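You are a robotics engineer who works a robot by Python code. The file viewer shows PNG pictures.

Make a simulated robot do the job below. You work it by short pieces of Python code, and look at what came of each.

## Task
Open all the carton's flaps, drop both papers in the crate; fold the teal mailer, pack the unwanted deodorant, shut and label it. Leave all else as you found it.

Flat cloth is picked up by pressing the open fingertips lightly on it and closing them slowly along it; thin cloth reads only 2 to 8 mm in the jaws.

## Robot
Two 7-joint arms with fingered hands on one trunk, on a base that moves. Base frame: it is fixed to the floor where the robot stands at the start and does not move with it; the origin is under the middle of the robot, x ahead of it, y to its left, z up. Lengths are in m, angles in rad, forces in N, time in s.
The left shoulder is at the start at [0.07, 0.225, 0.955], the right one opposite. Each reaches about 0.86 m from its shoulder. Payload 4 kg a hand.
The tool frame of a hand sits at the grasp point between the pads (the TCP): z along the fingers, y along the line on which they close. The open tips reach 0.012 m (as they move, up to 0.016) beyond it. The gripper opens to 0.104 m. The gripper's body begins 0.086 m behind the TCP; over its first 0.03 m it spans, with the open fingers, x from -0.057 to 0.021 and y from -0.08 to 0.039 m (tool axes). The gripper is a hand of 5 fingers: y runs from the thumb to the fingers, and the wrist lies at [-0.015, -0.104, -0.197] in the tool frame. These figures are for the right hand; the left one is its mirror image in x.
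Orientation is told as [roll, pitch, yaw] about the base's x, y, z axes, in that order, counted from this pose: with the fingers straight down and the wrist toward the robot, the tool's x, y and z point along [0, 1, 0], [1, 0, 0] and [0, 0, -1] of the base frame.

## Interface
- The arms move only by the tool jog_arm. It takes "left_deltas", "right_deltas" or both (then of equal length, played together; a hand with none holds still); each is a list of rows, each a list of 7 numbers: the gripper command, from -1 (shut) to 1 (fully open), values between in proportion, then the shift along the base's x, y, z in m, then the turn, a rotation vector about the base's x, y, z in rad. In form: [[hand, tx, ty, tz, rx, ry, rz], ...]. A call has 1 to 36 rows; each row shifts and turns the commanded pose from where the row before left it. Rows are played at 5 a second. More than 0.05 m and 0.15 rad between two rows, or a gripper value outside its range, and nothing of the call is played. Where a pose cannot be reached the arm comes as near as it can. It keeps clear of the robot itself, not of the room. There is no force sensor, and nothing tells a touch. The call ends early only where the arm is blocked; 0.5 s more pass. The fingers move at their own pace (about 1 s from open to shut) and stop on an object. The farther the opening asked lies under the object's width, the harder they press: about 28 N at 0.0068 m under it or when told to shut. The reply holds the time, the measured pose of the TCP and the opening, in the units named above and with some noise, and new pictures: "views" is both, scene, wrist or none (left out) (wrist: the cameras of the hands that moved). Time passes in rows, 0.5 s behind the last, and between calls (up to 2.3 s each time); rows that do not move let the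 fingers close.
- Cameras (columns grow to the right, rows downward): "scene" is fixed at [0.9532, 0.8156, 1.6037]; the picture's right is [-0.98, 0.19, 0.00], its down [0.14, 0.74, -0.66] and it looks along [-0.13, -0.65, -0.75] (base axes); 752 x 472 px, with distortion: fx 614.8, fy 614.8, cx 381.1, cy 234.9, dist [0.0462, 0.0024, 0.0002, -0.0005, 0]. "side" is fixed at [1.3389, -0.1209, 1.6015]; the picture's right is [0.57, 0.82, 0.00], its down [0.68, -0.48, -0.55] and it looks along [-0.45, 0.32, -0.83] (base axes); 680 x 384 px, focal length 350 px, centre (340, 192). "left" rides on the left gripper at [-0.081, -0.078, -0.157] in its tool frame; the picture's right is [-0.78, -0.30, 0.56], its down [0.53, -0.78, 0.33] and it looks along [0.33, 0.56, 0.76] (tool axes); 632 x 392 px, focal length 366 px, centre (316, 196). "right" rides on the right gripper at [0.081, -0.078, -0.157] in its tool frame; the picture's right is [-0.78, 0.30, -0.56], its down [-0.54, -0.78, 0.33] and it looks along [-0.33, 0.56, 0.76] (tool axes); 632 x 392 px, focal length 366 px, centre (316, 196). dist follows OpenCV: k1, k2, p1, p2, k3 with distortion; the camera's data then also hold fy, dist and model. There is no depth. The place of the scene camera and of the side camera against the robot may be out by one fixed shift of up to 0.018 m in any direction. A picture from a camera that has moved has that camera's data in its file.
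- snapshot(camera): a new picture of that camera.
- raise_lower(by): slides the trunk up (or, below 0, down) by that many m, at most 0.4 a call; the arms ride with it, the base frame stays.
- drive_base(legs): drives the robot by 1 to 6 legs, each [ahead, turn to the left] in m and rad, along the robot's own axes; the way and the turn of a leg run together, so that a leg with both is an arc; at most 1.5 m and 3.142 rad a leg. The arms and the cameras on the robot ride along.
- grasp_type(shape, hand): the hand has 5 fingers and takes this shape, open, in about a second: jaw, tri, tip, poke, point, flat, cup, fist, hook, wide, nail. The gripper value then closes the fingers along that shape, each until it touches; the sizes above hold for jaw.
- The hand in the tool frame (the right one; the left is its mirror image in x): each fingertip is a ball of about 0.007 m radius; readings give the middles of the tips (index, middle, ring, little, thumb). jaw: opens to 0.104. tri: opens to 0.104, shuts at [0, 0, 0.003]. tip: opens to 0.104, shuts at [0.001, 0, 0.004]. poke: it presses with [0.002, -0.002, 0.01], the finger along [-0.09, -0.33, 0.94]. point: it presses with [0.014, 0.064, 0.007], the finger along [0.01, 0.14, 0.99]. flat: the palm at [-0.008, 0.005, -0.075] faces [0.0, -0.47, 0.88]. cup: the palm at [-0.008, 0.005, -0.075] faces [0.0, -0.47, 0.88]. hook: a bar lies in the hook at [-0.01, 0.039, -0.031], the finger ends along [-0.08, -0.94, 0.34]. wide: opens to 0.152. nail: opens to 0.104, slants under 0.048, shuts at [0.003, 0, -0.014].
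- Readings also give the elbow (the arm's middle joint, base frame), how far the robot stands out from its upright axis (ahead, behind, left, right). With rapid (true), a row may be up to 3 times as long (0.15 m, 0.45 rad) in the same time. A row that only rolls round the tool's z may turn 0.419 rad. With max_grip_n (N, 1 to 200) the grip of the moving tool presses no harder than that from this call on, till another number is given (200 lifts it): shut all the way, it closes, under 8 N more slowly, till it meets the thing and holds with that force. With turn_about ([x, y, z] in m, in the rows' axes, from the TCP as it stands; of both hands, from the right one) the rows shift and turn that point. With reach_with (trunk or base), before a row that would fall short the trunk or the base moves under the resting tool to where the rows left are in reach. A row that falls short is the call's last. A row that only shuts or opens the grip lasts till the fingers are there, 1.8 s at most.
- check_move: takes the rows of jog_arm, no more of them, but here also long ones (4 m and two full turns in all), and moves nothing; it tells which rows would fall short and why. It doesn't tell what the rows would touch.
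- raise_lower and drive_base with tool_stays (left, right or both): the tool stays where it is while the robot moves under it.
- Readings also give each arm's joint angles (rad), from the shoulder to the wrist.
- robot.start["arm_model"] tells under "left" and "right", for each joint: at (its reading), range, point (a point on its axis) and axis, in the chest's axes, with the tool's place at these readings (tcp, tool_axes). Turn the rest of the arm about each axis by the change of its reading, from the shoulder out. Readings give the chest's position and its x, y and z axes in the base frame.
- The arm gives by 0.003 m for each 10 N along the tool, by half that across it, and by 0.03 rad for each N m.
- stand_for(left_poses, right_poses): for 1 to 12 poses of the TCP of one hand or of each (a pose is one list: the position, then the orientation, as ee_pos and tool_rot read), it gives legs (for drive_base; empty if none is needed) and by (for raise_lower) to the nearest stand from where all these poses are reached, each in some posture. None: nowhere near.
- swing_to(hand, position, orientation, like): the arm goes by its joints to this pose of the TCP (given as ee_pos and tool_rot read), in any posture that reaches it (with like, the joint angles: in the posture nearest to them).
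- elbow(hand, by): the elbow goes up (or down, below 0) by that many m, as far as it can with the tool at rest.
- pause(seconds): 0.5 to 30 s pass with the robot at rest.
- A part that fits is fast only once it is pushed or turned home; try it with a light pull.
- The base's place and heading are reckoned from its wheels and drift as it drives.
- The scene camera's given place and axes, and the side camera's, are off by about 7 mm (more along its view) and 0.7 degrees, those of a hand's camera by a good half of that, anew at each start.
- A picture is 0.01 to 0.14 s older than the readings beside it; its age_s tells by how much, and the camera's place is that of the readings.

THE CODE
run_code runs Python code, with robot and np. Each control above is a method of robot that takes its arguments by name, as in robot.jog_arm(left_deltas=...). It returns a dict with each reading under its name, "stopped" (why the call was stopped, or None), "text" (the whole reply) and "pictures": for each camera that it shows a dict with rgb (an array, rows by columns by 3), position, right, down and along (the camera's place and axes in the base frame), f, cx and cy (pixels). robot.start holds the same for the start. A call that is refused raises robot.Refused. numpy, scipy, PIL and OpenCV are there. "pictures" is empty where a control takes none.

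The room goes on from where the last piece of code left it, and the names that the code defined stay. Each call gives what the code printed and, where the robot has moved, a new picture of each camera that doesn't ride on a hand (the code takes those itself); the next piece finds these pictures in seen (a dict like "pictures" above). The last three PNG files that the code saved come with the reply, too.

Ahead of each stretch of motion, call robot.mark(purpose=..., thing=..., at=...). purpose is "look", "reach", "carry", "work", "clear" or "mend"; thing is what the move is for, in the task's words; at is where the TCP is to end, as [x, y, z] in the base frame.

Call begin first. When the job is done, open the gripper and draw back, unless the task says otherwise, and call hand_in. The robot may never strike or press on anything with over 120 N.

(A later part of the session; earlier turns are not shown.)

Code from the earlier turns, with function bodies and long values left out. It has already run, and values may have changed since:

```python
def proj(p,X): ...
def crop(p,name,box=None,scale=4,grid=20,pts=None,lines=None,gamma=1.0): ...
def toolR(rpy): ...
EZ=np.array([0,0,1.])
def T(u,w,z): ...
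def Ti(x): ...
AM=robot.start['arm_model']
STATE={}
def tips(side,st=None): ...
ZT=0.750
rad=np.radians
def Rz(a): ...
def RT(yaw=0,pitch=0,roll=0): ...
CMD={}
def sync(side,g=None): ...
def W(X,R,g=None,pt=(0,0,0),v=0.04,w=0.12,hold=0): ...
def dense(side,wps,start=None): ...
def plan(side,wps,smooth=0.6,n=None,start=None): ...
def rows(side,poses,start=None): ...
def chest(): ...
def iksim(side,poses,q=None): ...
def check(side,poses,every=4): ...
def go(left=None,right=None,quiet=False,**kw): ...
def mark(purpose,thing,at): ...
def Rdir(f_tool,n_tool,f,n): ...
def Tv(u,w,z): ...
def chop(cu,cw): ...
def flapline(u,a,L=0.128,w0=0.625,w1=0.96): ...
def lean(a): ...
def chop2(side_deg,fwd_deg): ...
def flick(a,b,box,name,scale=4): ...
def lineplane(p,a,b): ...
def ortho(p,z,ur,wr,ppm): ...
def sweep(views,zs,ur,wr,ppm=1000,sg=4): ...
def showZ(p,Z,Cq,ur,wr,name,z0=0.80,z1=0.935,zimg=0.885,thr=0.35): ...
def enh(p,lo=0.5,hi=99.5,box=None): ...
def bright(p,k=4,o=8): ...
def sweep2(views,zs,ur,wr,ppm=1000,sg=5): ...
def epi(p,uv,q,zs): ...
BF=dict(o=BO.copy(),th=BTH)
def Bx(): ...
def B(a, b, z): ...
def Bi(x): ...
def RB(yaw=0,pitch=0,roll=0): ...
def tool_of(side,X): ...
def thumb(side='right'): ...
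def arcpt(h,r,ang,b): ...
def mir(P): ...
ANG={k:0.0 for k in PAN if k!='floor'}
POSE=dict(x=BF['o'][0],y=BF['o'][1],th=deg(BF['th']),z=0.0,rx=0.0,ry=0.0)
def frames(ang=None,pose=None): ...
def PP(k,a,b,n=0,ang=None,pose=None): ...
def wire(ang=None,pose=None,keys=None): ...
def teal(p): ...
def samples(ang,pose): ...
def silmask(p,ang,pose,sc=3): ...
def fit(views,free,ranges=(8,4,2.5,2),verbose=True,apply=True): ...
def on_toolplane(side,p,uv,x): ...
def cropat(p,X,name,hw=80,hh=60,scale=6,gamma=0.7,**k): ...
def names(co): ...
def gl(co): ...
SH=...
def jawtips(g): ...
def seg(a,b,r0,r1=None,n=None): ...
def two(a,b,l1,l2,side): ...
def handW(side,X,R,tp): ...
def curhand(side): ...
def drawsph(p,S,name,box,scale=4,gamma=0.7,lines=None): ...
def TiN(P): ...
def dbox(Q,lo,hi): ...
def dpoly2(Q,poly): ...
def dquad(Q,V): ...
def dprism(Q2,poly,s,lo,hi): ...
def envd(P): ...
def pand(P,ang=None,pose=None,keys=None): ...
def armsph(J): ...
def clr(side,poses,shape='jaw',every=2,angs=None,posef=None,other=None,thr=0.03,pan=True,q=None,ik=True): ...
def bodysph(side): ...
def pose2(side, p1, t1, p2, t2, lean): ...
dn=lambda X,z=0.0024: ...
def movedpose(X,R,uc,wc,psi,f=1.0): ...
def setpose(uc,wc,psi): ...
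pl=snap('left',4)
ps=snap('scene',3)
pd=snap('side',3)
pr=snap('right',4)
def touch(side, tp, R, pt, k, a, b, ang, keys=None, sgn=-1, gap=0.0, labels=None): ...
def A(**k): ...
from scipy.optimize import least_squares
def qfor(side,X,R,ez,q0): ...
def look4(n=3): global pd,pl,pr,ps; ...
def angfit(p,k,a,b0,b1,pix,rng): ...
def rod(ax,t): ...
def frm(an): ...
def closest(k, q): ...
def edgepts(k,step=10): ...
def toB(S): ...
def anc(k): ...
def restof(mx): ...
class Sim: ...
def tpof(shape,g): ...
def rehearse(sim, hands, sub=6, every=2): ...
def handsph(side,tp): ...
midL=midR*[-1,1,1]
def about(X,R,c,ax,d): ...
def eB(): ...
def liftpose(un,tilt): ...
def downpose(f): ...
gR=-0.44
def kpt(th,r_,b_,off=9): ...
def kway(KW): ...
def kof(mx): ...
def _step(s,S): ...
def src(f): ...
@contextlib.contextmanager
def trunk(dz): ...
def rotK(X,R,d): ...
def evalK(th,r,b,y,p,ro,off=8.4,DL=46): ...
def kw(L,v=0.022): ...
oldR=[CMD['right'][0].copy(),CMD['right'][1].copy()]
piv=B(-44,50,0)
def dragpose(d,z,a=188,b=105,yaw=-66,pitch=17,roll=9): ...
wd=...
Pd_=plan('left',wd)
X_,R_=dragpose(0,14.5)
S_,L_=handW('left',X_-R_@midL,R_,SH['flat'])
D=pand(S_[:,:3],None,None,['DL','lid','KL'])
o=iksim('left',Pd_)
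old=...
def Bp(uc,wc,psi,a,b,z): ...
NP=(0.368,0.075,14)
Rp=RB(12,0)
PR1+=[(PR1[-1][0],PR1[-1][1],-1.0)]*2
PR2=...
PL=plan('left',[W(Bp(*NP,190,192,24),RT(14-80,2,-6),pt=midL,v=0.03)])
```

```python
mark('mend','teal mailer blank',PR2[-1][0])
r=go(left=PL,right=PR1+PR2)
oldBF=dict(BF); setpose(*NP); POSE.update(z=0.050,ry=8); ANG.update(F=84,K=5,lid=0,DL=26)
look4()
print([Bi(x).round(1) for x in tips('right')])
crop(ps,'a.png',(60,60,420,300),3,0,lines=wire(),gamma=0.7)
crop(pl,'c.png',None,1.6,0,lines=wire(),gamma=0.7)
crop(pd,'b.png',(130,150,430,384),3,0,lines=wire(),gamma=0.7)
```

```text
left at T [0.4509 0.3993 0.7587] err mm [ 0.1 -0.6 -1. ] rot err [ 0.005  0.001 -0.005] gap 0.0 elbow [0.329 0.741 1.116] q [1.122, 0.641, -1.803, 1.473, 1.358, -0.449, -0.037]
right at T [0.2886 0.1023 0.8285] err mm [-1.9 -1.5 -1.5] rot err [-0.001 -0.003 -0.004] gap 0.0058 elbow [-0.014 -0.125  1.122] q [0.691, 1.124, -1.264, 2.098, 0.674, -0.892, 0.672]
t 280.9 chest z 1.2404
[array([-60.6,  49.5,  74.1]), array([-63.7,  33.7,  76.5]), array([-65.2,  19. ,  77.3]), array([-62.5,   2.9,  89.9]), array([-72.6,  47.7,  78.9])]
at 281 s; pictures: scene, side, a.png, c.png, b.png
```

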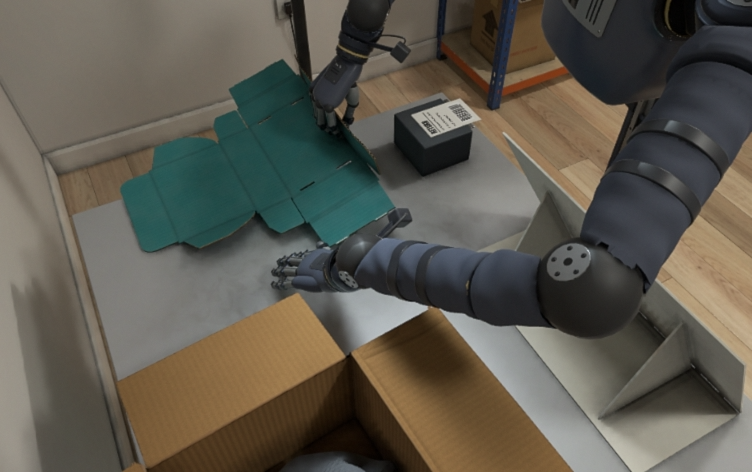

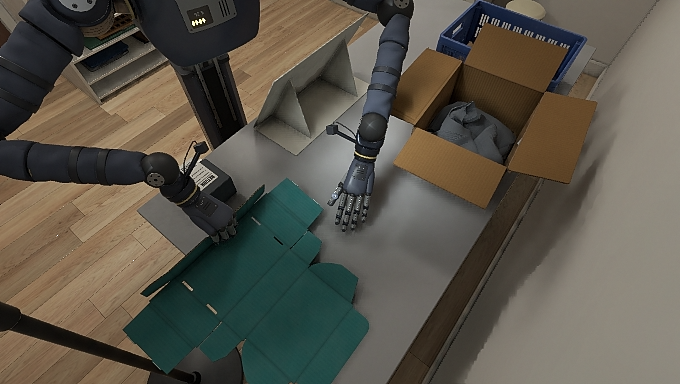

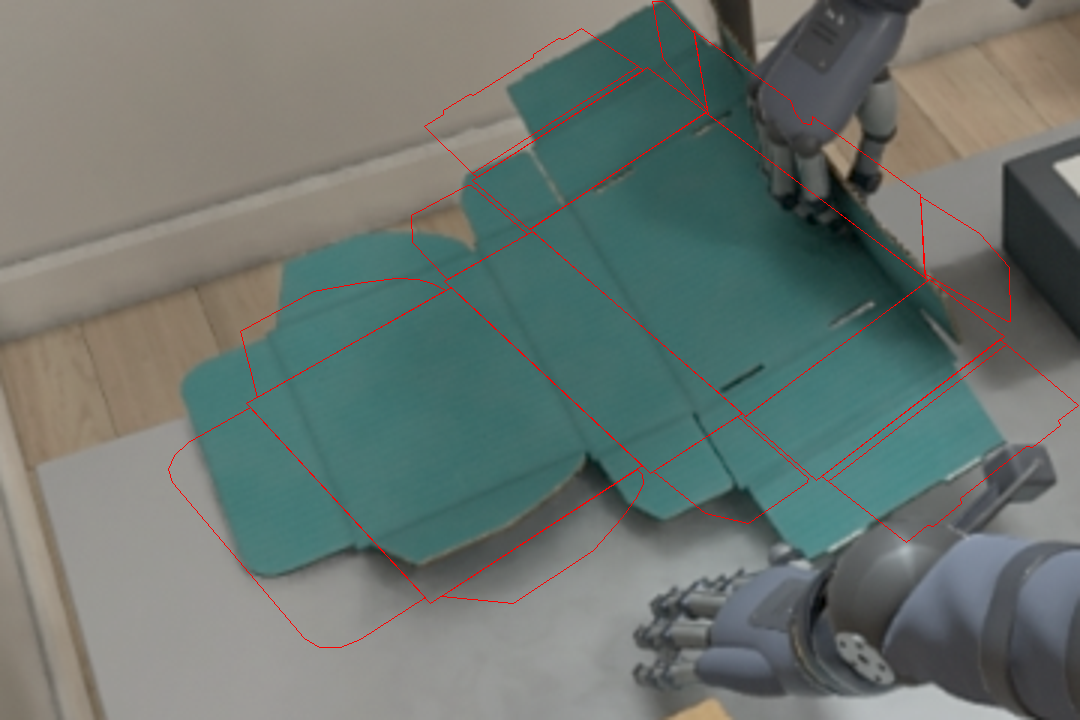

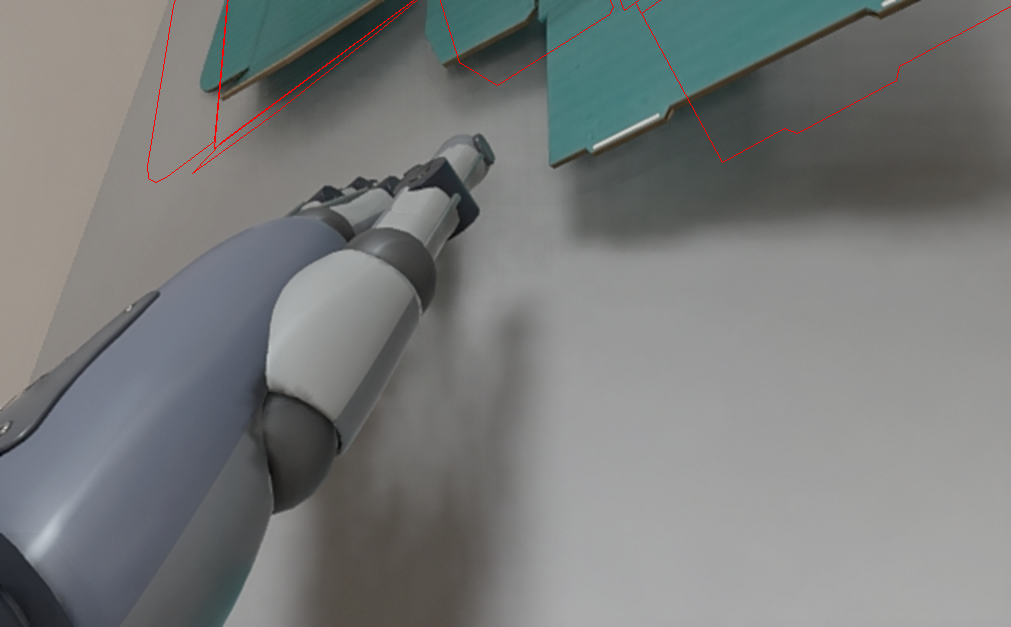

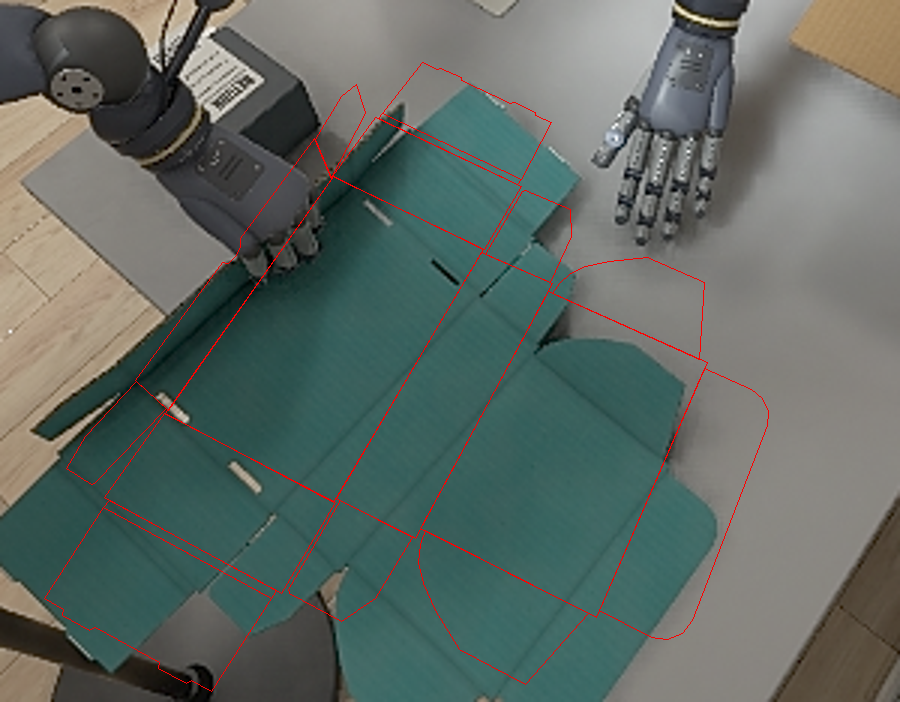

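```python
def ptfit(obs_,free,w=0.02):
    def setv(v):
        a=dict(ANG);q=dict(POSE)
        for k,x in zip(free,v):
            if k in q: q[k]+=x*(1e-3 if k in 'xyz' else 1)
            else: a[k]+=x
        return a,q
    def rs(v):
        a,q=setv(v); return np.concatenate([proj(p,PP(k,aa,bb,0,a,q)[None])[0]-np.array(uv) for p,k,aa,bb,uv in obs_]+[v*w])
    s=least_squares(rs,np.zeros(len(free)),loss='soft_l1'); a,q=setv(s.x); ANG.update(a); POSE.update(q)
    print('res',np.abs(s.fun[:-len(free)]).round(1)); print({k:round(float({**a,**q}[k]),4) for k in free})
def cp_(box,sc): return lambda X,Y:(box[0]+(X+0.5)/sc-0.5,box[1]+(Y+0.5)/sc-0.5)
s_=cp_((60,60),3); d_=cp_((130,150),3); l_=cp_((0,0),1.6)
ob=[(ps,'L3',68,257,s_(808,558)),(ps,'L3',-68,257,s_(1003,445)),(ps,'R3',68,-257,s_(508,90)),(ps,'DL',260,164,s_(417,563)),(ps,'K',142,105,s_(587,455)),(ps,'DR',260,-164,s_(287,262)),
(pd,'L3',68,257,d_(580,178)),(pd,'L3',-68,257,d_(472,85)),(pd,'R3',68,-257,d_(110,670)),(pd,'DL',260,164,d_(684,384)),(pd,'K',142,105,d_(538,353)),(pd,'K',142,-105,d_(345,568)),(pl,'L3',68,257,l_(552,166)),(pl,'DL',260,164,l_(223,98))]
ptfit(ob,['x','y','z','th','rx','ry','K','lid','L1','R1'])
fit([ps,pd,pl,pr],['x','y','z','th','rx','ry','K','lid','L1','R1','DL','tuck','F'])
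print(BF)
for k,a,b in [('floor',-74,45),('floor',74,116),('K',142,105),('KL',124,183),('KL',78,183),('lid',180,105),('lid',215,105),('lid',287,105),('tuck',350,78),('DL',208,164),('L3',68,257),('L3',-68,257),('floor',74,-116),('K',142,-105)]: print(k,a,b,Ti(PP(k,a,b)).round(3))
crop(ps,'a.png',(60,60,420,300),3,0,lines=wire(),gamma=0.7)
crop(pr,'c.png',None,1.6,0,lines=wire(),gamma=0.7)
```

```text
res [2.  1.6 1.  0.3 0.3 0.1 0.2 0.6 1.3 0.8 0.5 0.4 0.1 0.  1.  0.2 0.2 0.7 0.3 0.3 2.6 0.8 0.  1.1 0.2 0.2 0.2 0.4]
{'x': 0.9194, 'y': -0.1388, 'z': 0.0484, 'th': 16.7025, 'rx': 0.332, 'ry': 13.7969, 'K': -1.9768, 'lid': 12.7386, 'L1': -2.5508, 'R1': -3.662}
n {'F': 60, 'K': 2, 'FL': 43, 'FR': 23, 'KL': 38, 'KR': 35, 'L1': 8, 'R1': 8, 'L3': 93, 'R3': 79, 'lid': 9, 'DL': 78, 'DR': 50, 'tuck': 125, 'floor': 17} med res 0.34
{'x': 0.9185, 'y': -0.1383, 'z': 0.0431, 'th': 16.7, 'rx': 0.3, 'ry': 15.4, 'K': 11.3, 'lid': -0.4, 'L1': 0.9, 'R1': -0.2, 'DL': 25.4, 'tuck': -0.9, 'F': 91.8} centre T [0.36   0.0604 0.    ]
{'o': array([ 0.9185, -0.1383,  0.75  ]), 'th': np.float64(0.29202265321017046)}
floor -74 45 [0.289 0.105 0.814]
floor 74 116 [0.431 0.176 0.775]
K 142 105 [0.499 0.165 0.77 ]
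KL 124 183 [0.481 0.243 0.772]
KL 78 183 [0.435 0.243 0.775]
lid 180 105 [0.537 0.165 0.767]
lid 215 105 [0.572 0.165 0.764]
lid 287 105 [0.644 0.165 0.759]
tuck 350 78 [0.706 0.138 0.753]
DL 208 164 [0.567 0.219 0.79 ]
L3 68 257 [0.426 0.317 0.78 ]
L3 -68 257 [0.295 0.317 0.816]
floor 74 -116 [ 0.431 -0.056  0.774]
K 142 -105 [ 0.499 -0.045  0.769]
at 281 s; pictures: a.png, c.png
```

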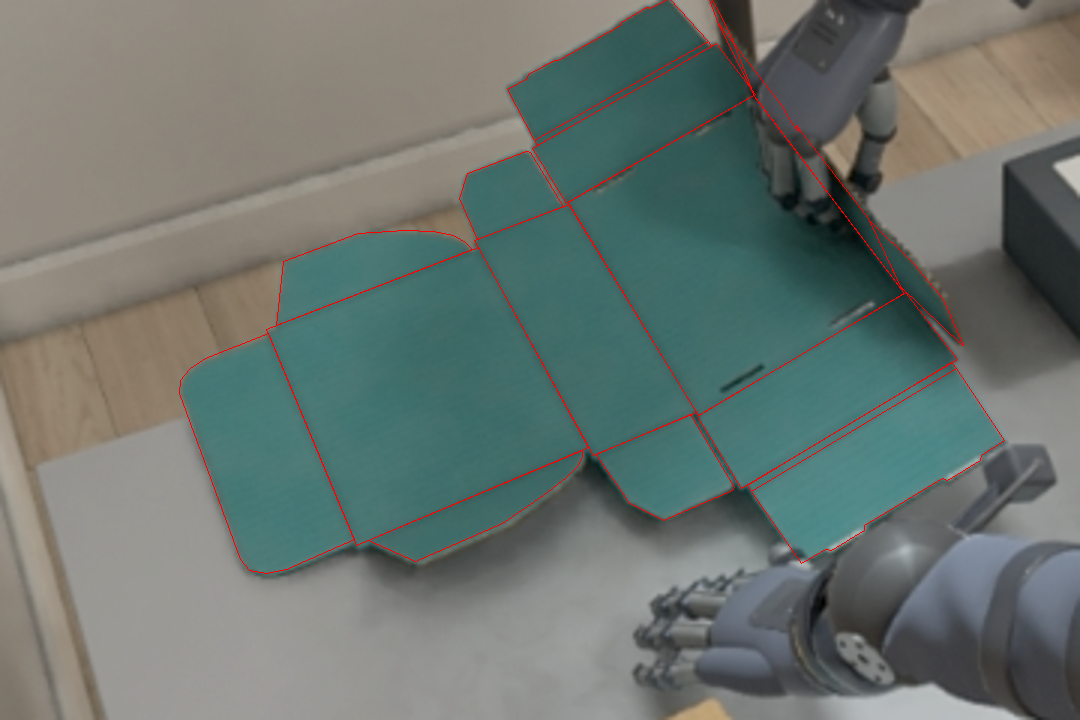

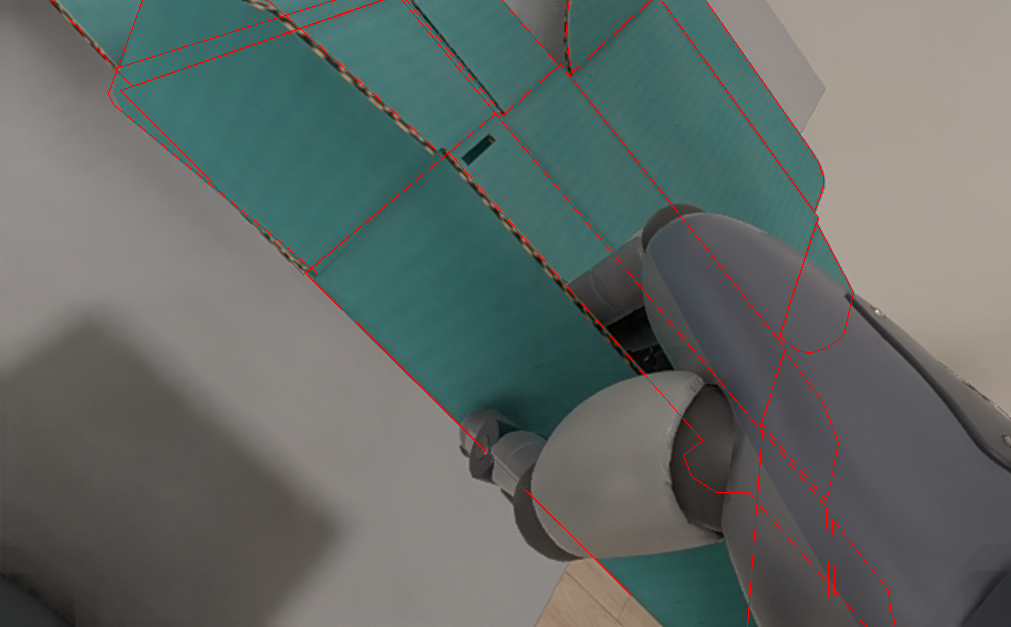

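```python
liftedP=dict(POSE); liftedA=dict(ANG)
POSE.update(z=0,rx=0,ry=0); setpose(0.350,0.0604,0); ANG.update(K=3.5,lid=-3,L1=0,R1=0,tuck=0,F=84,DL=26)
PRd=plan('right',[W(B(-73,44,45),RB(10,5,2),v=0.025),W(B(-75,44,20),RB(7,3,4),v=0.015)],smooth=0.4)
PRp=plan('right',[W(B(-67,46,19),RB(6,4,5),g=gR,v=0.008,hold=2),W(B(-68,46,2.5),RB(6,4,5),v=0.008)],smooth=0.3,start=PRd[-1])
hold=[(B(-65,46,16),RB(6,2.5,4),gR)]
IN=[W(B(206,168,11),RB(-74,-7,0),pt=midL,v=0.02),W(B(203,125,9.5),RB(-73,-8,0),pt=midL,v=0.02),W(B(197,84,9.5),RB(-72,-8,0),pt=midL,v=0.016)]
UP=[(30,96,89,-72,-11,0,13),(45,90,90,-79,-12,0,12),(62,85,91,-88,-11,0,10),(80,81,92,-96,-8,0,9),(100,78,92,-101,-4,0,9),(120,76,88,-100,0,0,9),(140,74,80,-98,2,0,9)]
PLa=plan('left',IN[:1]); P1=plan('left',IN[1:]+kw(UP),start=PLa[-1])
sim=Sim(A(K=7.6,lid=0),['K','lid','DL','KL'],['K','lid','DL','KL','tuck'],mu=0.3)
sim.rest.update(K=7.6,lid=-3,DL=26)
res=rehearse(sim,[('left',[PLa[-1]]+P1,'flat'),('right',hold,'jaw')],every=1)
clr('left',PLa+P1,'flat',every=2,pan=False,thr=0.04)
print(len(PRd),len(PRp),len(PLa))
```

```text
0 K 8 lid -3 DL 26 KL 0 | F [0 0 0] 
1 K 8 lid -3 DL 26 KL 0 | F [0 0 0] 
2 K 8 lid -3 DL 26 KL 0 | F [0 0 0] 
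3 K 8 lid -3 DL 26 KL 0 | F [0 0 0] 
4 K 9 lid 0 DL 28 KL 0 | F [0 0 0] 
5 K 13 lid 1 DL 31 KL 0 | F [ 0 -1  1] DL/Lindex 1
6 K 19 lid 3 DL 31 KL 0 | F [-1 -2  2] DL/Lindex 3
7 K 30 lid 4 DL 30 KL 0 | F [-1 -2  3] lid/Lindex 1, DL/Lindex 3
8 K 41 lid 4 DL 27 KL 0 | F [-2 -1  3] lid/Lindex 1, DL/Lindex 2
9 K 53 lid 4 DL 26 KL 0 | F [-2  0  2] lid/Lindex 2, DL/Lindex 2
10 K 66 lid 4 DL 23 KL 0 | F [-3 -1  2] lid/Lindex 2, DL/Lindex 2, DL/Lthumb 1
11 K 79 lid 1 DL 12 KL 0 | F [-4  0  4] lid/Lindex 6, DL/Lindex 1, DL/Lthumb 3
12 K 95 lid -2 DL -1 KL 0 | F [-6 -2  4] lid/Lindex 9, DL/Lthumb 5
13 K 111 lid -3 DL -15 KL 0 | F [-8 -5  2] lid/Lindex 11, DL/Lthumb 5
14 K 126 lid -5 DL -27 KL 0 | F [-8 -7 -2] lid/Lindex 13, DL/Lthumb 6
15 K 137 lid -10 DL -33 KL 0 | F [-11 -13  -2] lid/Lindex 19, DL/Lthumb 13
16 K 139 lid -12 DL -34 KL 0 | F [-12 -15  -2] lid/Lindex 22, DL/Lthumb 15
rest {'K': 72, 'lid': 0, 'DL': 26, 'KL': 0}
0 [0.452 0.398 0.759] q [ 1.12  0.64 -1.8   1.47  1.36 -0.44 -0.04] | cflapR/wrist 36, cflapN/arm 37
2 [0.471 0.377 0.75 ] q [ 1.1   0.57 -1.78  1.35  1.47 -0.4  -0.22] | cflapR/wrist 23, cflapN/arm 35
4 [0.496 0.349 0.738] q [ 1.04  0.47 -1.7   1.17  1.66 -0.39 -0.53] | cflapR/wrist 8, cflapN/arm 31
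6 [0.516 0.326 0.73 ] q [ 0.97  0.37 -1.58  1.01  1.79 -0.42 -0.8 ] | table/middle 4, cflapR/arm -2, cflapN/arm 28
8 [0.517 0.322 0.729] q [ 0.97  0.36 -1.57  0.99  1.8  -0.42 -0.82] | table/middle 4, cflapR/arm -1, cflapN/arm 30
10 [0.514 0.289 0.726] q [ 0.97  0.28 -1.59  0.93  1.77 -0.39 -0.77] | table/middle 3, cflapR/arm 23
12 [0.508 0.256 0.726] q [ 0.98  0.19 -1.63  0.87  1.74 -0.36 -0.69] | table/middle 3
14 [0.499 0.238 0.741] q [ 1.01  0.2  -1.67  0.94  1.69 -0.31 -0.59] | 
16 [0.487 0.24  0.769] q [ 1.    0.25 -1.54  1.    1.83 -0.48 -0.9 ] | 
18 [0.467 0.242 0.79 ] q [ 1.05  0.23 -1.53  1.01  1.87 -0.68 -1.04] | 
20 [0.433 0.241 0.796] q [ 1.13  0.23 -1.65  1.14  1.76 -0.7  -0.86] | 
22 [0.401 0.235 0.784] q [ 1.16  0.21 -1.77  1.24  1.61 -0.63 -0.59] | 
23 [0.398 0.234 0.783] q [ 1.16  0.21 -1.78  1.24  1.6  -0.63 -0.57] | 
5 6 8
at 281 s; pictures: none, as the robot has not moved
```

```python
IN=[W(B(203,172,12),RB(-60,-5,0),pt=midL,v=0.02),W(B(202,125,9.5),RB(-66,-7,0),pt=midL,v=0.02),W(B(197,84,9.5),RB(-72,-8,0),pt=midL,v=0.016)]
PLa=plan('left',IN[:1],n=10); P1=plan('left',IN[1:],start=PLa[-1])
clr('left',PLa+P1,'flat',every=2,pan=False,thr=0.04)
clr('left',PLa[:6],'flat',every=1,angs=liftedA,posef=liftedP,thr=0.02,ik=False)
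mark('mend','teal mailer blank',PRp[-1][0])
r=go(left=PLa,right=PRd+PRp)
look4()
fit([ps,pd,pl,pr],['x','y','th','K','lid','DL','F'],ranges=(12,8,4,2.5,2))
print([Bi(x).round(1) for x in tips('right')]);print([Bi(x).round(1) for x in tips('left')])
crop(ps,'a.png',(60,60,420,300),3,0,lines=wire(),gamma=0.7)
crop(pl,'c.png',None,1.6,0,lines=wire(),gamma=0.7)
```

```text
0 [0.451 0.399 0.759] q [ 1.12  0.64 -1.8   1.47  1.35 -0.44 -0.03] | cflapR/wrist 37, cflapN/arm 38
2 [0.459 0.384 0.755] q [ 1.11  0.6  -1.79  1.44  1.27 -0.42  0.05] | cflapR/wrist 37, cflapN/arm 38
4 [0.471 0.359 0.747] q [ 1.07  0.53 -1.76  1.37  1.12 -0.4   0.18] | cflapN/arm 39
6 [0.484 0.334 0.739] q [ 1.02  0.46 -1.71  1.3   0.98 -0.39  0.28] | table/middle 7, cflapN/arm 38
8 [0.491 0.318 0.734] q [ 0.99  0.42 -1.68  1.24  0.89 -0.38  0.33] | table/middle 5, cflapN/arm 38
10 [0.492 0.316 0.733] q [ 0.99  0.41 -1.68  1.23  0.9  -0.38  0.32] | table/middle 5, cflapN/arm 39
12 [0.497 0.29  0.73 ] q [ 1.05  0.32 -1.78  1.12  1.12 -0.28  0.15] | table/middle 3
14 [0.502 0.261 0.727] q [ 1.08  0.22 -1.85  0.97  1.6  -0.23 -0.31] | table/middle 3
16 [0.505 0.24  0.726] q [ 1.01  0.15 -1.7   0.84  1.77 -0.32 -0.64] | table/middle 3
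17 [0.505 0.239 0.726] q [ 1.01  0.15 -1.69  0.83  1.77 -0.33 -0.66] | table/middle 3
0 [0.451 0.399 0.759]  | 
1 [0.454 0.394 0.758]  | 
2 [0.459 0.384 0.755]  | 
3 [0.465 0.372 0.751]  | 
4 [0.471 0.359 0.747]  | 
5 [0.477 0.346 0.743]  | 
left at T [0.4915 0.3178 0.7338] err mm [-0.3  0.3  0.2] rot err [ 0.002  0.    -0.002] gap 0.0 elbow [0.325 0.671 1.067] q [0.993, 0.405, -1.682, 1.222, 0.915, -0.377, 0.311]
right at T [0.2831 0.1083 0.7651] err mm [ 0.5  2.1 12.6] rot err [ 0.006 -0.032 -0.002] gap 0.0315 elbow [-0.028 -0.115  1.09 ] q [0.504, 1.073, -1.257, 1.967, 0.396, -0.693, 0.939]
t 284.4 chest z 1.2411
n {'F': 67, 'K': 3, 'FL': 44, 'FR': 39, 'KL': 42, 'KR': 36, 'R1': 11, 'L3': 47, 'R3': 77, 'lid': 7, 'DL': 83, 'DR': 71, 'tuck': 89, 'L1': 4, 'floor': 21} med res 0.38
{'x': 0.9174, 'y': -0.1427, 'th': 10.0, 'K': 7.1, 'lid': -3.7, 'DL': 27.0, 'F': 84.4} centre T [0.3577 0.0565 0.    ]
[array([-60.5,  53.7,  10.8]), array([-56.7,  36.7,  10.7]), array([-49. ,  21.2,  11.5]), array([-46.5,   5.2,  22.8]), array([-102.6,   38.2,   13.1])]
[array([147.7, 195.3,  11.9]), array([173.2, 198.4,  12.9]), array([185. , 218.4,  16.3]), array([187.5, 250.2,  23.7]), array([101.9, 209. ,  36.3])]
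at 284 s; pictures: scene, side, a.png, c.png
```

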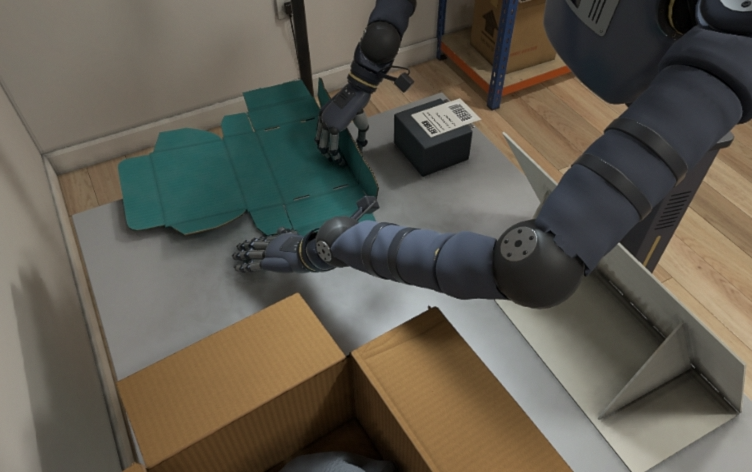

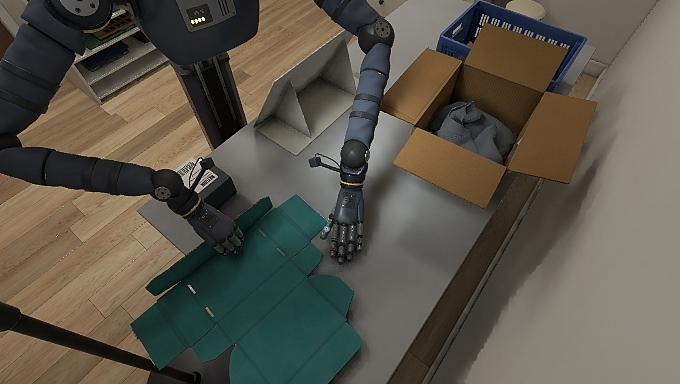

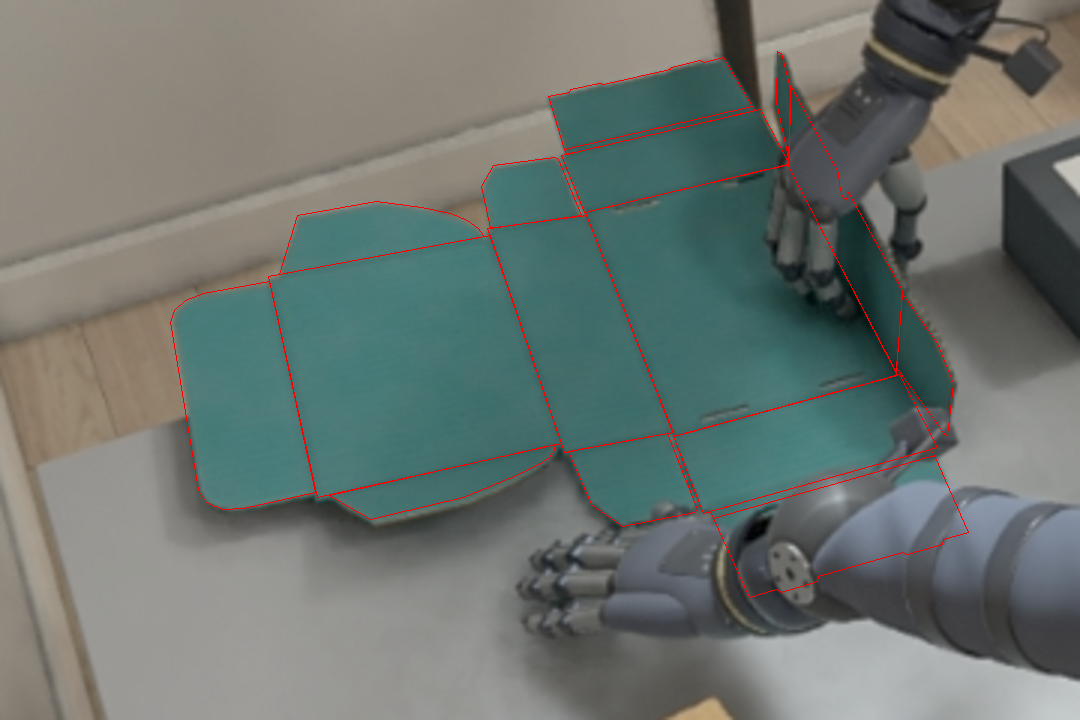

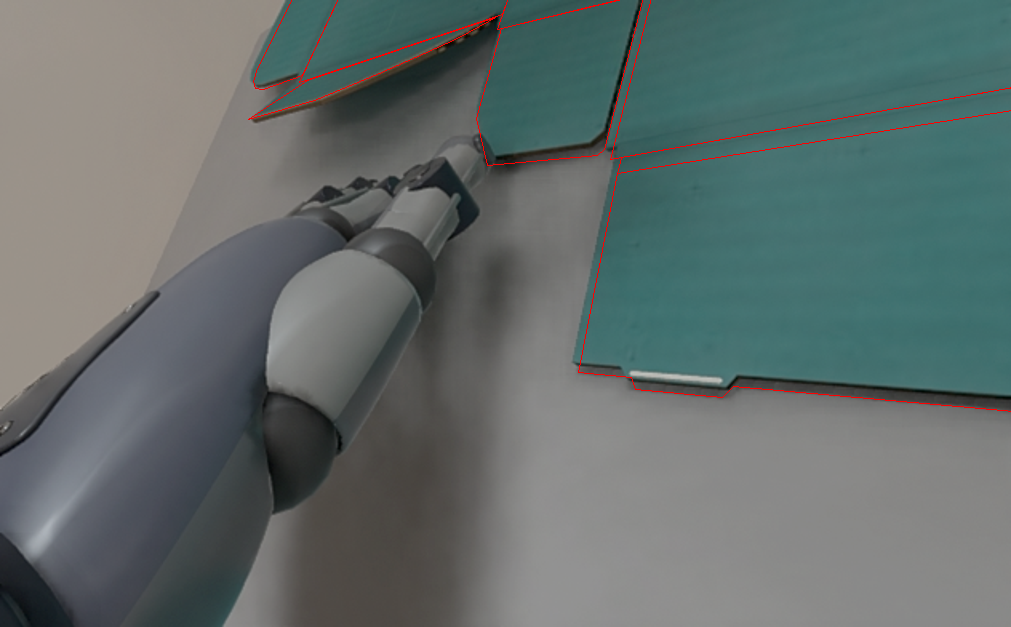

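```python
hold=[(np.array(STATE['right_ee_pos'])+eB()[0]*0.016,toolR(STATE['right_tool_rot']),gR)]
IN=[W(B(194,150,10),RB(-58,-7,0),pt=midL,v=0.025),W(B(197,115,9.5),RB(-61,-8,0),pt=midL,v=0.02),W(B(194,82,9.5),RB(-63,-8,0),pt=midL,v=0.016)]
UP=[(30,94,87,-65,-11,0,13),(45,90,88,-72,-12,0,12),(62,85,90,-82,-11,0,10),(80,81,92,-92,-8,0,9),(100,78,93,-101,-4,0,9),(120,76,94,-106,0,0,9),(140,74,94,-108,2,0,9)]
P1=plan('left',IN+kw(UP))
sim=Sim(A(K=7.1,lid=-3),['K','lid','DL','KL'],['K','lid','DL','KL','tuck'],mu=0.3)
sim.rest.update(K=7.1,lid=-3,DL=27)
res=rehearse(sim,[('left',P1,'flat'),('right',hold,'jaw')],every=1)
clr('left',P1,'flat',every=2,angs=res,thr=0.04)
```

```text
0 K 7 lid -3 DL 27 KL 0 | F [0 0 0] 
1 K 7 lid -3 DL 27 KL 0 | F [0 0 0] 
2 K 7 lid -3 DL 27 KL 0 | F [0 0 0] 
3 K 7 lid -3 DL 27 KL 0 | F [0 0 0] 
4 K 9 lid 0 DL 31 KL 0 | F [0 0 0] DL/Lindex 1
5 K 14 lid 1 DL 35 KL 0 | F [ 0 -2  1] DL/Lindex 2
6 K 21 lid 3 DL 35 KL 0 | F [-1 -3  2] lid/Lindex 0, DL/LindexP 1, DL/Lindex 3
7 K 30 lid 3 DL 34 KL 0 | F [-1 -3  3] lid/Lindex 0, DL/LindexP 1, DL/Lindex 3
8 K 40 lid 4 DL 31 KL 0 | F [-2 -1  3] lid/Lindex 1, DL/Lindex 3
9 K 51 lid 4 DL 27 KL 0 | F [-2 -1  2] lid/Lindex 1, DL/Lindex 2
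10 K 61 lid 4 DL 27 KL 0 | F [-3  0  2] lid/Lindex 2, DL/Lindex 2
11 K 71 lid 4 DL 24 KL 0 | F [-3 -1  2] lid/Lindex 2, DL/Lindex 2, DL/Lthumb 1
12 K 82 lid 1 DL 13 KL 0 | F [-4  0  3] lid/Lindex 5, DL/Lindex 1, DL/Lthumb 3
13 K 96 lid -2 DL -1 KL 0 | F [-6  0  3] lid/Lindex 9, DL/Lthumb 4
14 K 111 lid -4 DL -14 KL 0 | F [-8 -1  2] lid/Lindex 12, DL/Lthumb 5
15 K 126 lid -6 DL -24 KL 0 | F [-9 -2 -1] lid/Lindex 14, DL/Lthumb 6
16 K 137 lid -9 DL -30 KL 0 | F [-12  -4  -1] lid/Lindex 16, DL/Lthumb 7, tuck/Rwrist 1
17 K 139 lid -11 DL -30 KL 0 | F [-13  -5  -1] lid/Lindex 17, DL/Lthumb 7, tuck/Rwrist 1
rest {'K': 72, 'lid': 0, 'DL': 27, 'KL': 0}
0 [0.493 0.315 0.733] q [ 1.    0.4  -1.69  1.21  0.93 -0.37  0.3 ] | table/middle 5, cflapN/arm 40
2 [0.509 0.28  0.729] q [ 1.07  0.26 -1.82  1.01  1.32 -0.25 -0.01] | table/middle 4
4 [0.517 0.243 0.726] q [ 1.02  0.13 -1.72  0.8   1.7  -0.3  -0.5 ] | table/middle 3, lid/index 7, DL/index -0
6 [0.515 0.215 0.727] q [ 0.99  0.03 -1.62  0.67  1.78 -0.36 -0.69] | table/middle 4, K/thumb 1, KL/thumb 1, lid/index 0, DL/indexP -0
8 [0.51  0.214 0.751] q [ 0.99  0.1  -1.55  0.77  1.83 -0.4  -0.84] | lid/index 0, DL/index -0
10 [0.501 0.22  0.775] q [ 1.    0.12 -1.45  0.77  1.92 -0.63 -1.12] | lid/index -0, DL/index -0
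12 [0.488 0.225 0.791] q [ 1.06  0.08 -1.44  0.71  1.95 -0.84 -1.27] | K/index 6, lid/index -0, DL/index -0
14 [0.467 0.228 0.796] q [ 1.1   0.04 -1.5   0.71  1.91 -0.96 -1.31] | K/index 3, lid/index -1, DL/thumb -0
16 [0.444 0.23  0.784] q [ 1.1   0.04 -1.56  0.78  1.86 -0.96 -1.27] | K/index 1, lid/index -2, DL/thumb -1
17 [0.443 0.23  0.783] q [ 1.1   0.04 -1.57  0.79  1.86 -0.96 -1.26] | K/index 2, lid/index -2, DL/thumb -0
at 284 s; pictures: none, as the robot has not moved
```

```python
Rr_=RB(10,4,5)
PRs=plan('right',[W(B(-78,44,19),Rr_,v=0.014),W(B(-62,44,19),Rr_,v=0.014),W(B(-64,44,1.5),Rr_,v=0.012)],smooth=0.3)
IN=[W(B(194,160,10.5),RB(-57,-4,-3),pt=midL,v=0.011),W(B(197,115,10),RB(-61,-4,-4),pt=midL,v=0.02),W(B(195,80,10),RB(-63,-4,-4),pt=midL,v=0.016)]
UP1=[(30,95,85,-65,-9,-2,14),(46,90,86,-72,-12,0,12)]
P1=plan('left',IN+kw(UP1))
print(len(PRs),len(P1),[Bi(p[0]+p[1]@midL).round(0) for p in P1[:8]])
mark('work','back wall of the teal mailer',P1[-1][0])
r=go(left=P1,right=PRs)
look4()
ANG.update(K=46,lid=4,DL=30)
fit([ps,pd,pl,pr],['x','y','th','K','lid','DL'],ranges=(12,8,4,2.5,2))
print([Bi(x).round(1) for x in tips('right')]);print([Bi(x).round(1) for x in tips('left')])
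crop(ps,'a.png',(60,30,420,300),3,0,lines=wire(),gamma=0.7)
crop(pl,'c.png',None,1.6,0,lines=wire(),gamma=0.7)
```

```text
6 13 [array([174., 196.,  12.]), array([178., 190.,  12.]), array([183., 180.,  11.]), array([188., 171.,  11.]), array([193., 159.,  11.]), array([195., 142.,  10.]), array([196., 123.,  10.]), array([196., 105.,  10.])]
left at T [0.5126 0.2172 0.7622] err mm [ 5.1  5.2 -0.3] rot err [-0.006  0.008  0.021] gap 0.0961 elbow [0.318 0.576 1.058] q [0.976, 0.117, -1.47, 0.782, 1.838, -0.476, -0.93]
right at T [0.3021 0.1088 0.7671] err mm [ 2.4  1.9 15.6] rot err [ 0.001 -0.038 -0.006] gap 0.029 elbow [-0.017 -0.106  1.083] q [0.52, 1.033, -1.232, 1.939, 0.398, -0.738, 0.963]
t 287.5 chest z 1.2409
n {'F': 31, 'K': 2, 'FL': 29, 'FR': 22, 'R3': 44, 'lid': 37, 'DL': 53, 'DR': 17, 'tuck': 16, 'KR': 5, 'R1': 1, 'L3': 9, 'KL': 1} med res 0.54
{'x': 0.9232, 'y': -0.1486, 'th': 6.1, 'K': 48.6, 'lid': -16.6, 'DL': 43.2} centre T [0.3615 0.0492 0.    ]
[array([-51.7,  59.4,  13.8]), array([-49. ,  42.6,  12.8]), array([-41.5,  26.7,  13.7]), array([-35.2,  10.8,  25.1]), array([-90.1,  42.5,  14.2])]
[array([145.7, 110.2,  59.6]), array([167. , 105.9,  52.8]), array([183.2, 123.1,  55.9]), array([194.2, 154.4,  60.2]), array([ 99.5, 135.4,  71.3])]
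at 287 s; pictures: scene, side, a.png, c.png
```

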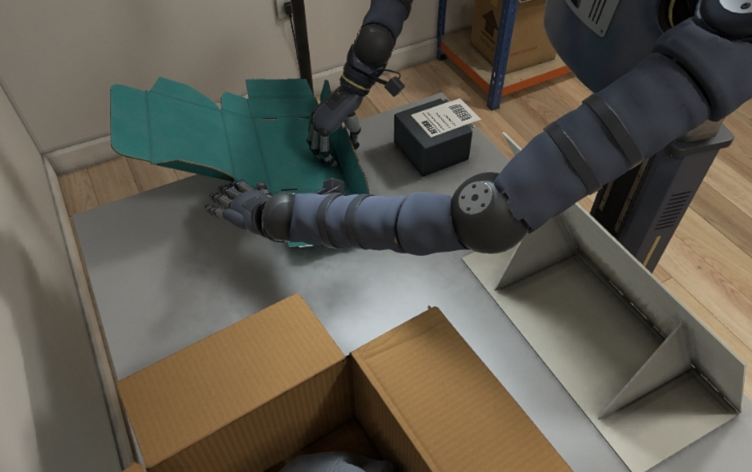

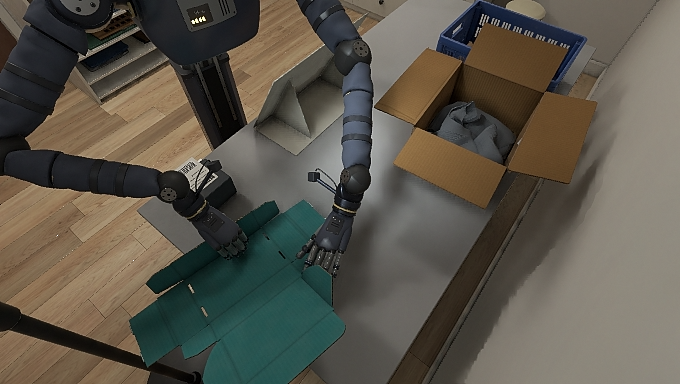

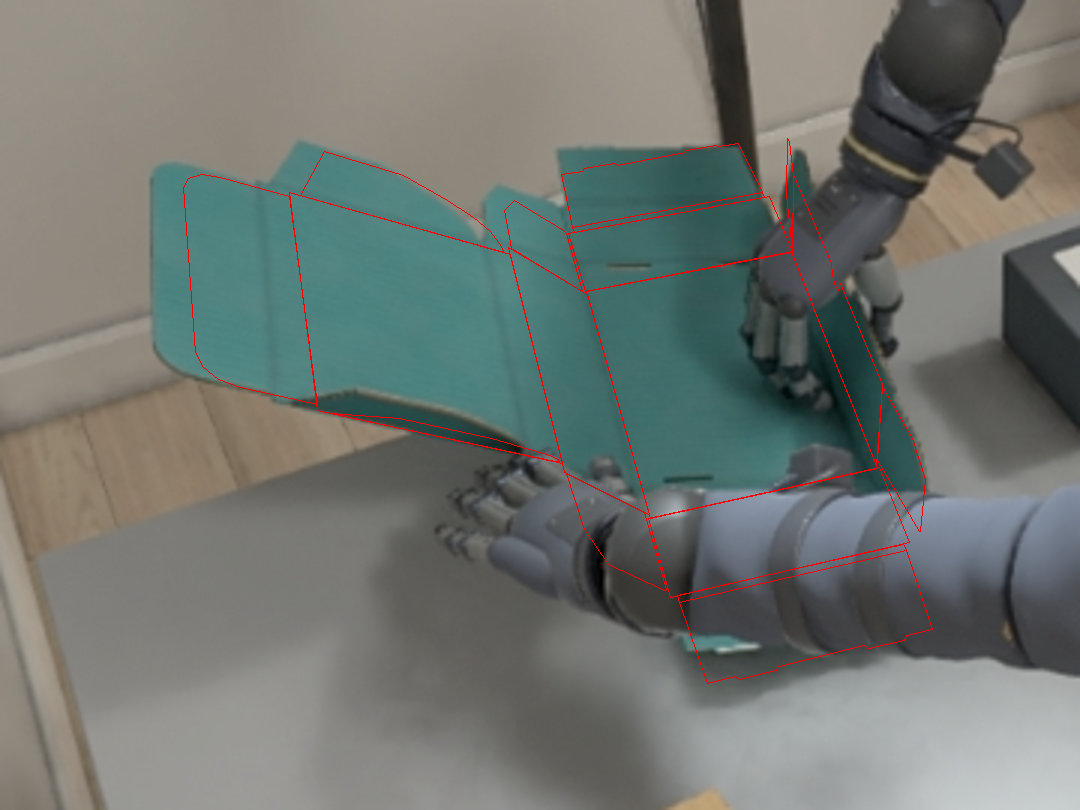

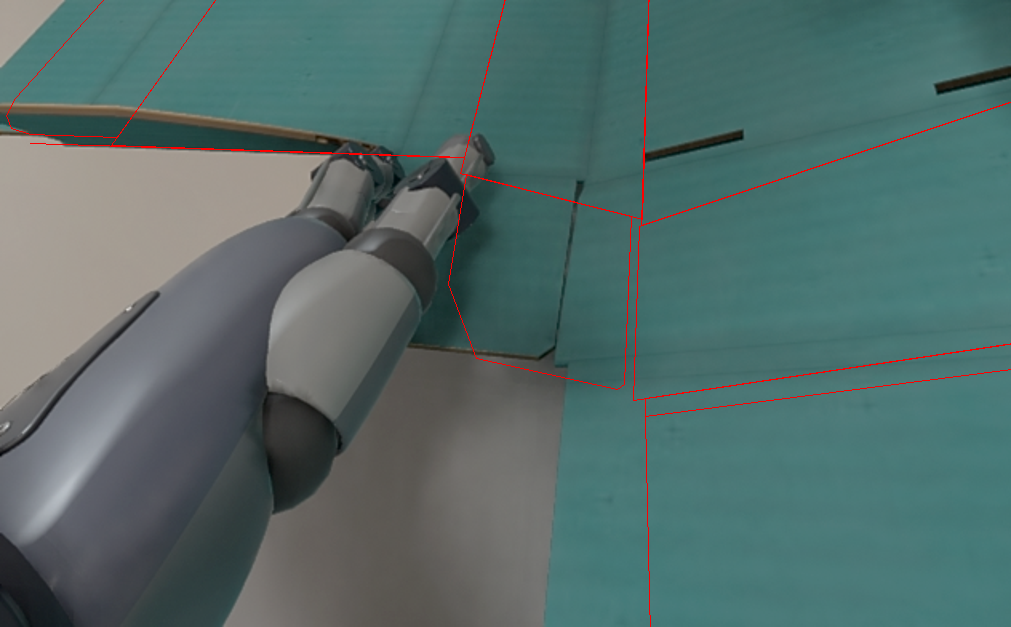

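```python
s_=cp_((60,30),3)
ob=[(ps,'R3',68,-257,s_(558,150)),(ps,'DR',260,-164,s_(300,141)),(ps,'KR',124,-183,s_(497,186)),(ps,'L3',68,257,s_(685,650)),(ps,'DL',208,164,s_(435,402)),(ps,'DL',260,164,s_(352,390)),(ps,'lid',287,-105,s_(258,184)),(ps,'lid',287,105,s_(275,402)),
(pl,'floor',74,114,l_(582,181)),(pl,'KL',80,183,l_(538,360)),(pl,'L1',75,185,l_(556,366)),(pl,'floor',39,110,l_(695,146)),(pl,'DL',208,164,l_(122,108))]
ANG.update(K=20,lid=0,DL=50); POSE.update(z=0.01,ry=-8)
ptfit(ob,['x','y','z','th','rx','ry','K','lid','DL'])
fit([ps,pd,pl,pr],['x','y','z','th','rx','ry','K','lid','DL','KL','F','L1','R1'])
print([Bi(x).round(1) for x in tips('right')]);print([Bi(x).round(1) for x in tips('left')])
print(np.array(STATE['left_fingertips'])*1e3); print(np.array(STATE['right_fingertips'])*1e3)
for k,a,b in [('floor',-74,116),('floor',-74,-60),('floor',74,116),('floor',74,-116),('K',142,105),('KL',124,183),('lid',180,105)]: print(k,a,b,Bi(PP(k,a,b)).round(0))
S_,L_=handW('left',np.array(STATE['left_ee_pos']),toolR(STATE['left_tool_rot']),np.array(STATE['left_fingertips'])*[-1,1,1])
D=pand(S_[:,:3],None,None,['DL','lid','KL','K','L1','L3'])
for k in D:
    d=D[k]-S_[:,3]; print(k,{str(l):round(float(d[L_==l].min()*1e3),1) for l in set(L_) if d[L_==l].min()<0.012})
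crop(ps,'a.png',(60,30,420,300),3,0,lines=wire(),gamma=0.7)
crop(pl,'c.png',(130,40,400,240),4,0,lines=wire(),gamma=0.6)
crop(pd,'b.png',(280,200,380,310),8,0,gamma=0.6)
```

```text
res [1.  0.8 0.6 1.2 0.2 0.9 0.3 2.3 4.3 2.6 0.2 0.9 0.1 0.  1.3 0.  2.  0.6 0.4 1.  0.2 0.4 2.5 0.3 0.3 0. ]
{'x': 0.9271, 'y': -0.1441, 'z': 0.0154, 'th': 4.454, 'rx': 0.5638, 'ry': -9.6901, 'K': 18.0127, 'lid': 3.6914, 'DL': 55.5022}
n {'F': 65, 'FL': 46, 'FR': 43, 'KR': 34, 'R1': 10, 'L3': 45, 'R3': 79, 'lid': 47, 'DL': 61, 'DR': 43, 'tuck': 82, 'L1': 3, 'KL': 6, 'floor': 20} med res 0.29
{'x': 0.9294, 'y': -0.1439, 'z': 0.0121, 'th': 5.0, 'rx': -0.1, 'ry': -9.9, 'K': 25.0, 'lid': -3.3, 'DL': 56.3, 'KL': 4.9, 'F': 82.6, 'L1': 4.1, 'R1': -0.2} centre T [0.3688 0.0519 0.    ]
[array([-59.4,  54.2,  13.8]), array([-56.4,  37.5,  12.8]), array([-48.7,  21.8,  13.7]), array([-42.1,   5.9,  25.1]), array([-97.5,  36.6,  14.2])]
[array([136.9, 108.9,  59.6]), array([158.3, 105.1,  52.8]), array([174.2, 122.5,  55.9]), array([184.5, 154. ,  60.2]), array([ 90.3, 133.2,  71.3])]
[[ -7.1  95.1 -28. ]
 [ 10.9 105.7 -19. ]
 [ 32.5  97.2 -24.2]
 [ 54.8  74.2 -33.7]
 [-39.8  57.1 -47.8]]
[[  7.   20.1   3.2]
 [-10.   18.8   2.9]
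 [-27.   22.3   0.6]
 [-43.1  24.3 -12.1]
 [ -0.5 -21.2   3.6]]
floor -74 116 [-73. 116.   0.]
floor -74 -60 [-73. -60.   1.]
floor 74 116 [ 73. 116.  26.]
floor 74 -116 [  73. -116.   26.]
K 142 105 [129. 105.  65.]
KL 124 183 [111. 183.  59.]
lid 180 105 [161. 105.  85.]
DL {'index': 0.9}
lid {'index': 1.2}
KL {'indexP': 4.8, 'middle': 9.7, 'index': -2.6, 'middleP': 5.6}
K {'index': -2.4}
L1 {}
L3 {}
at 287 s; pictures: a.png, c.png, b.png
```

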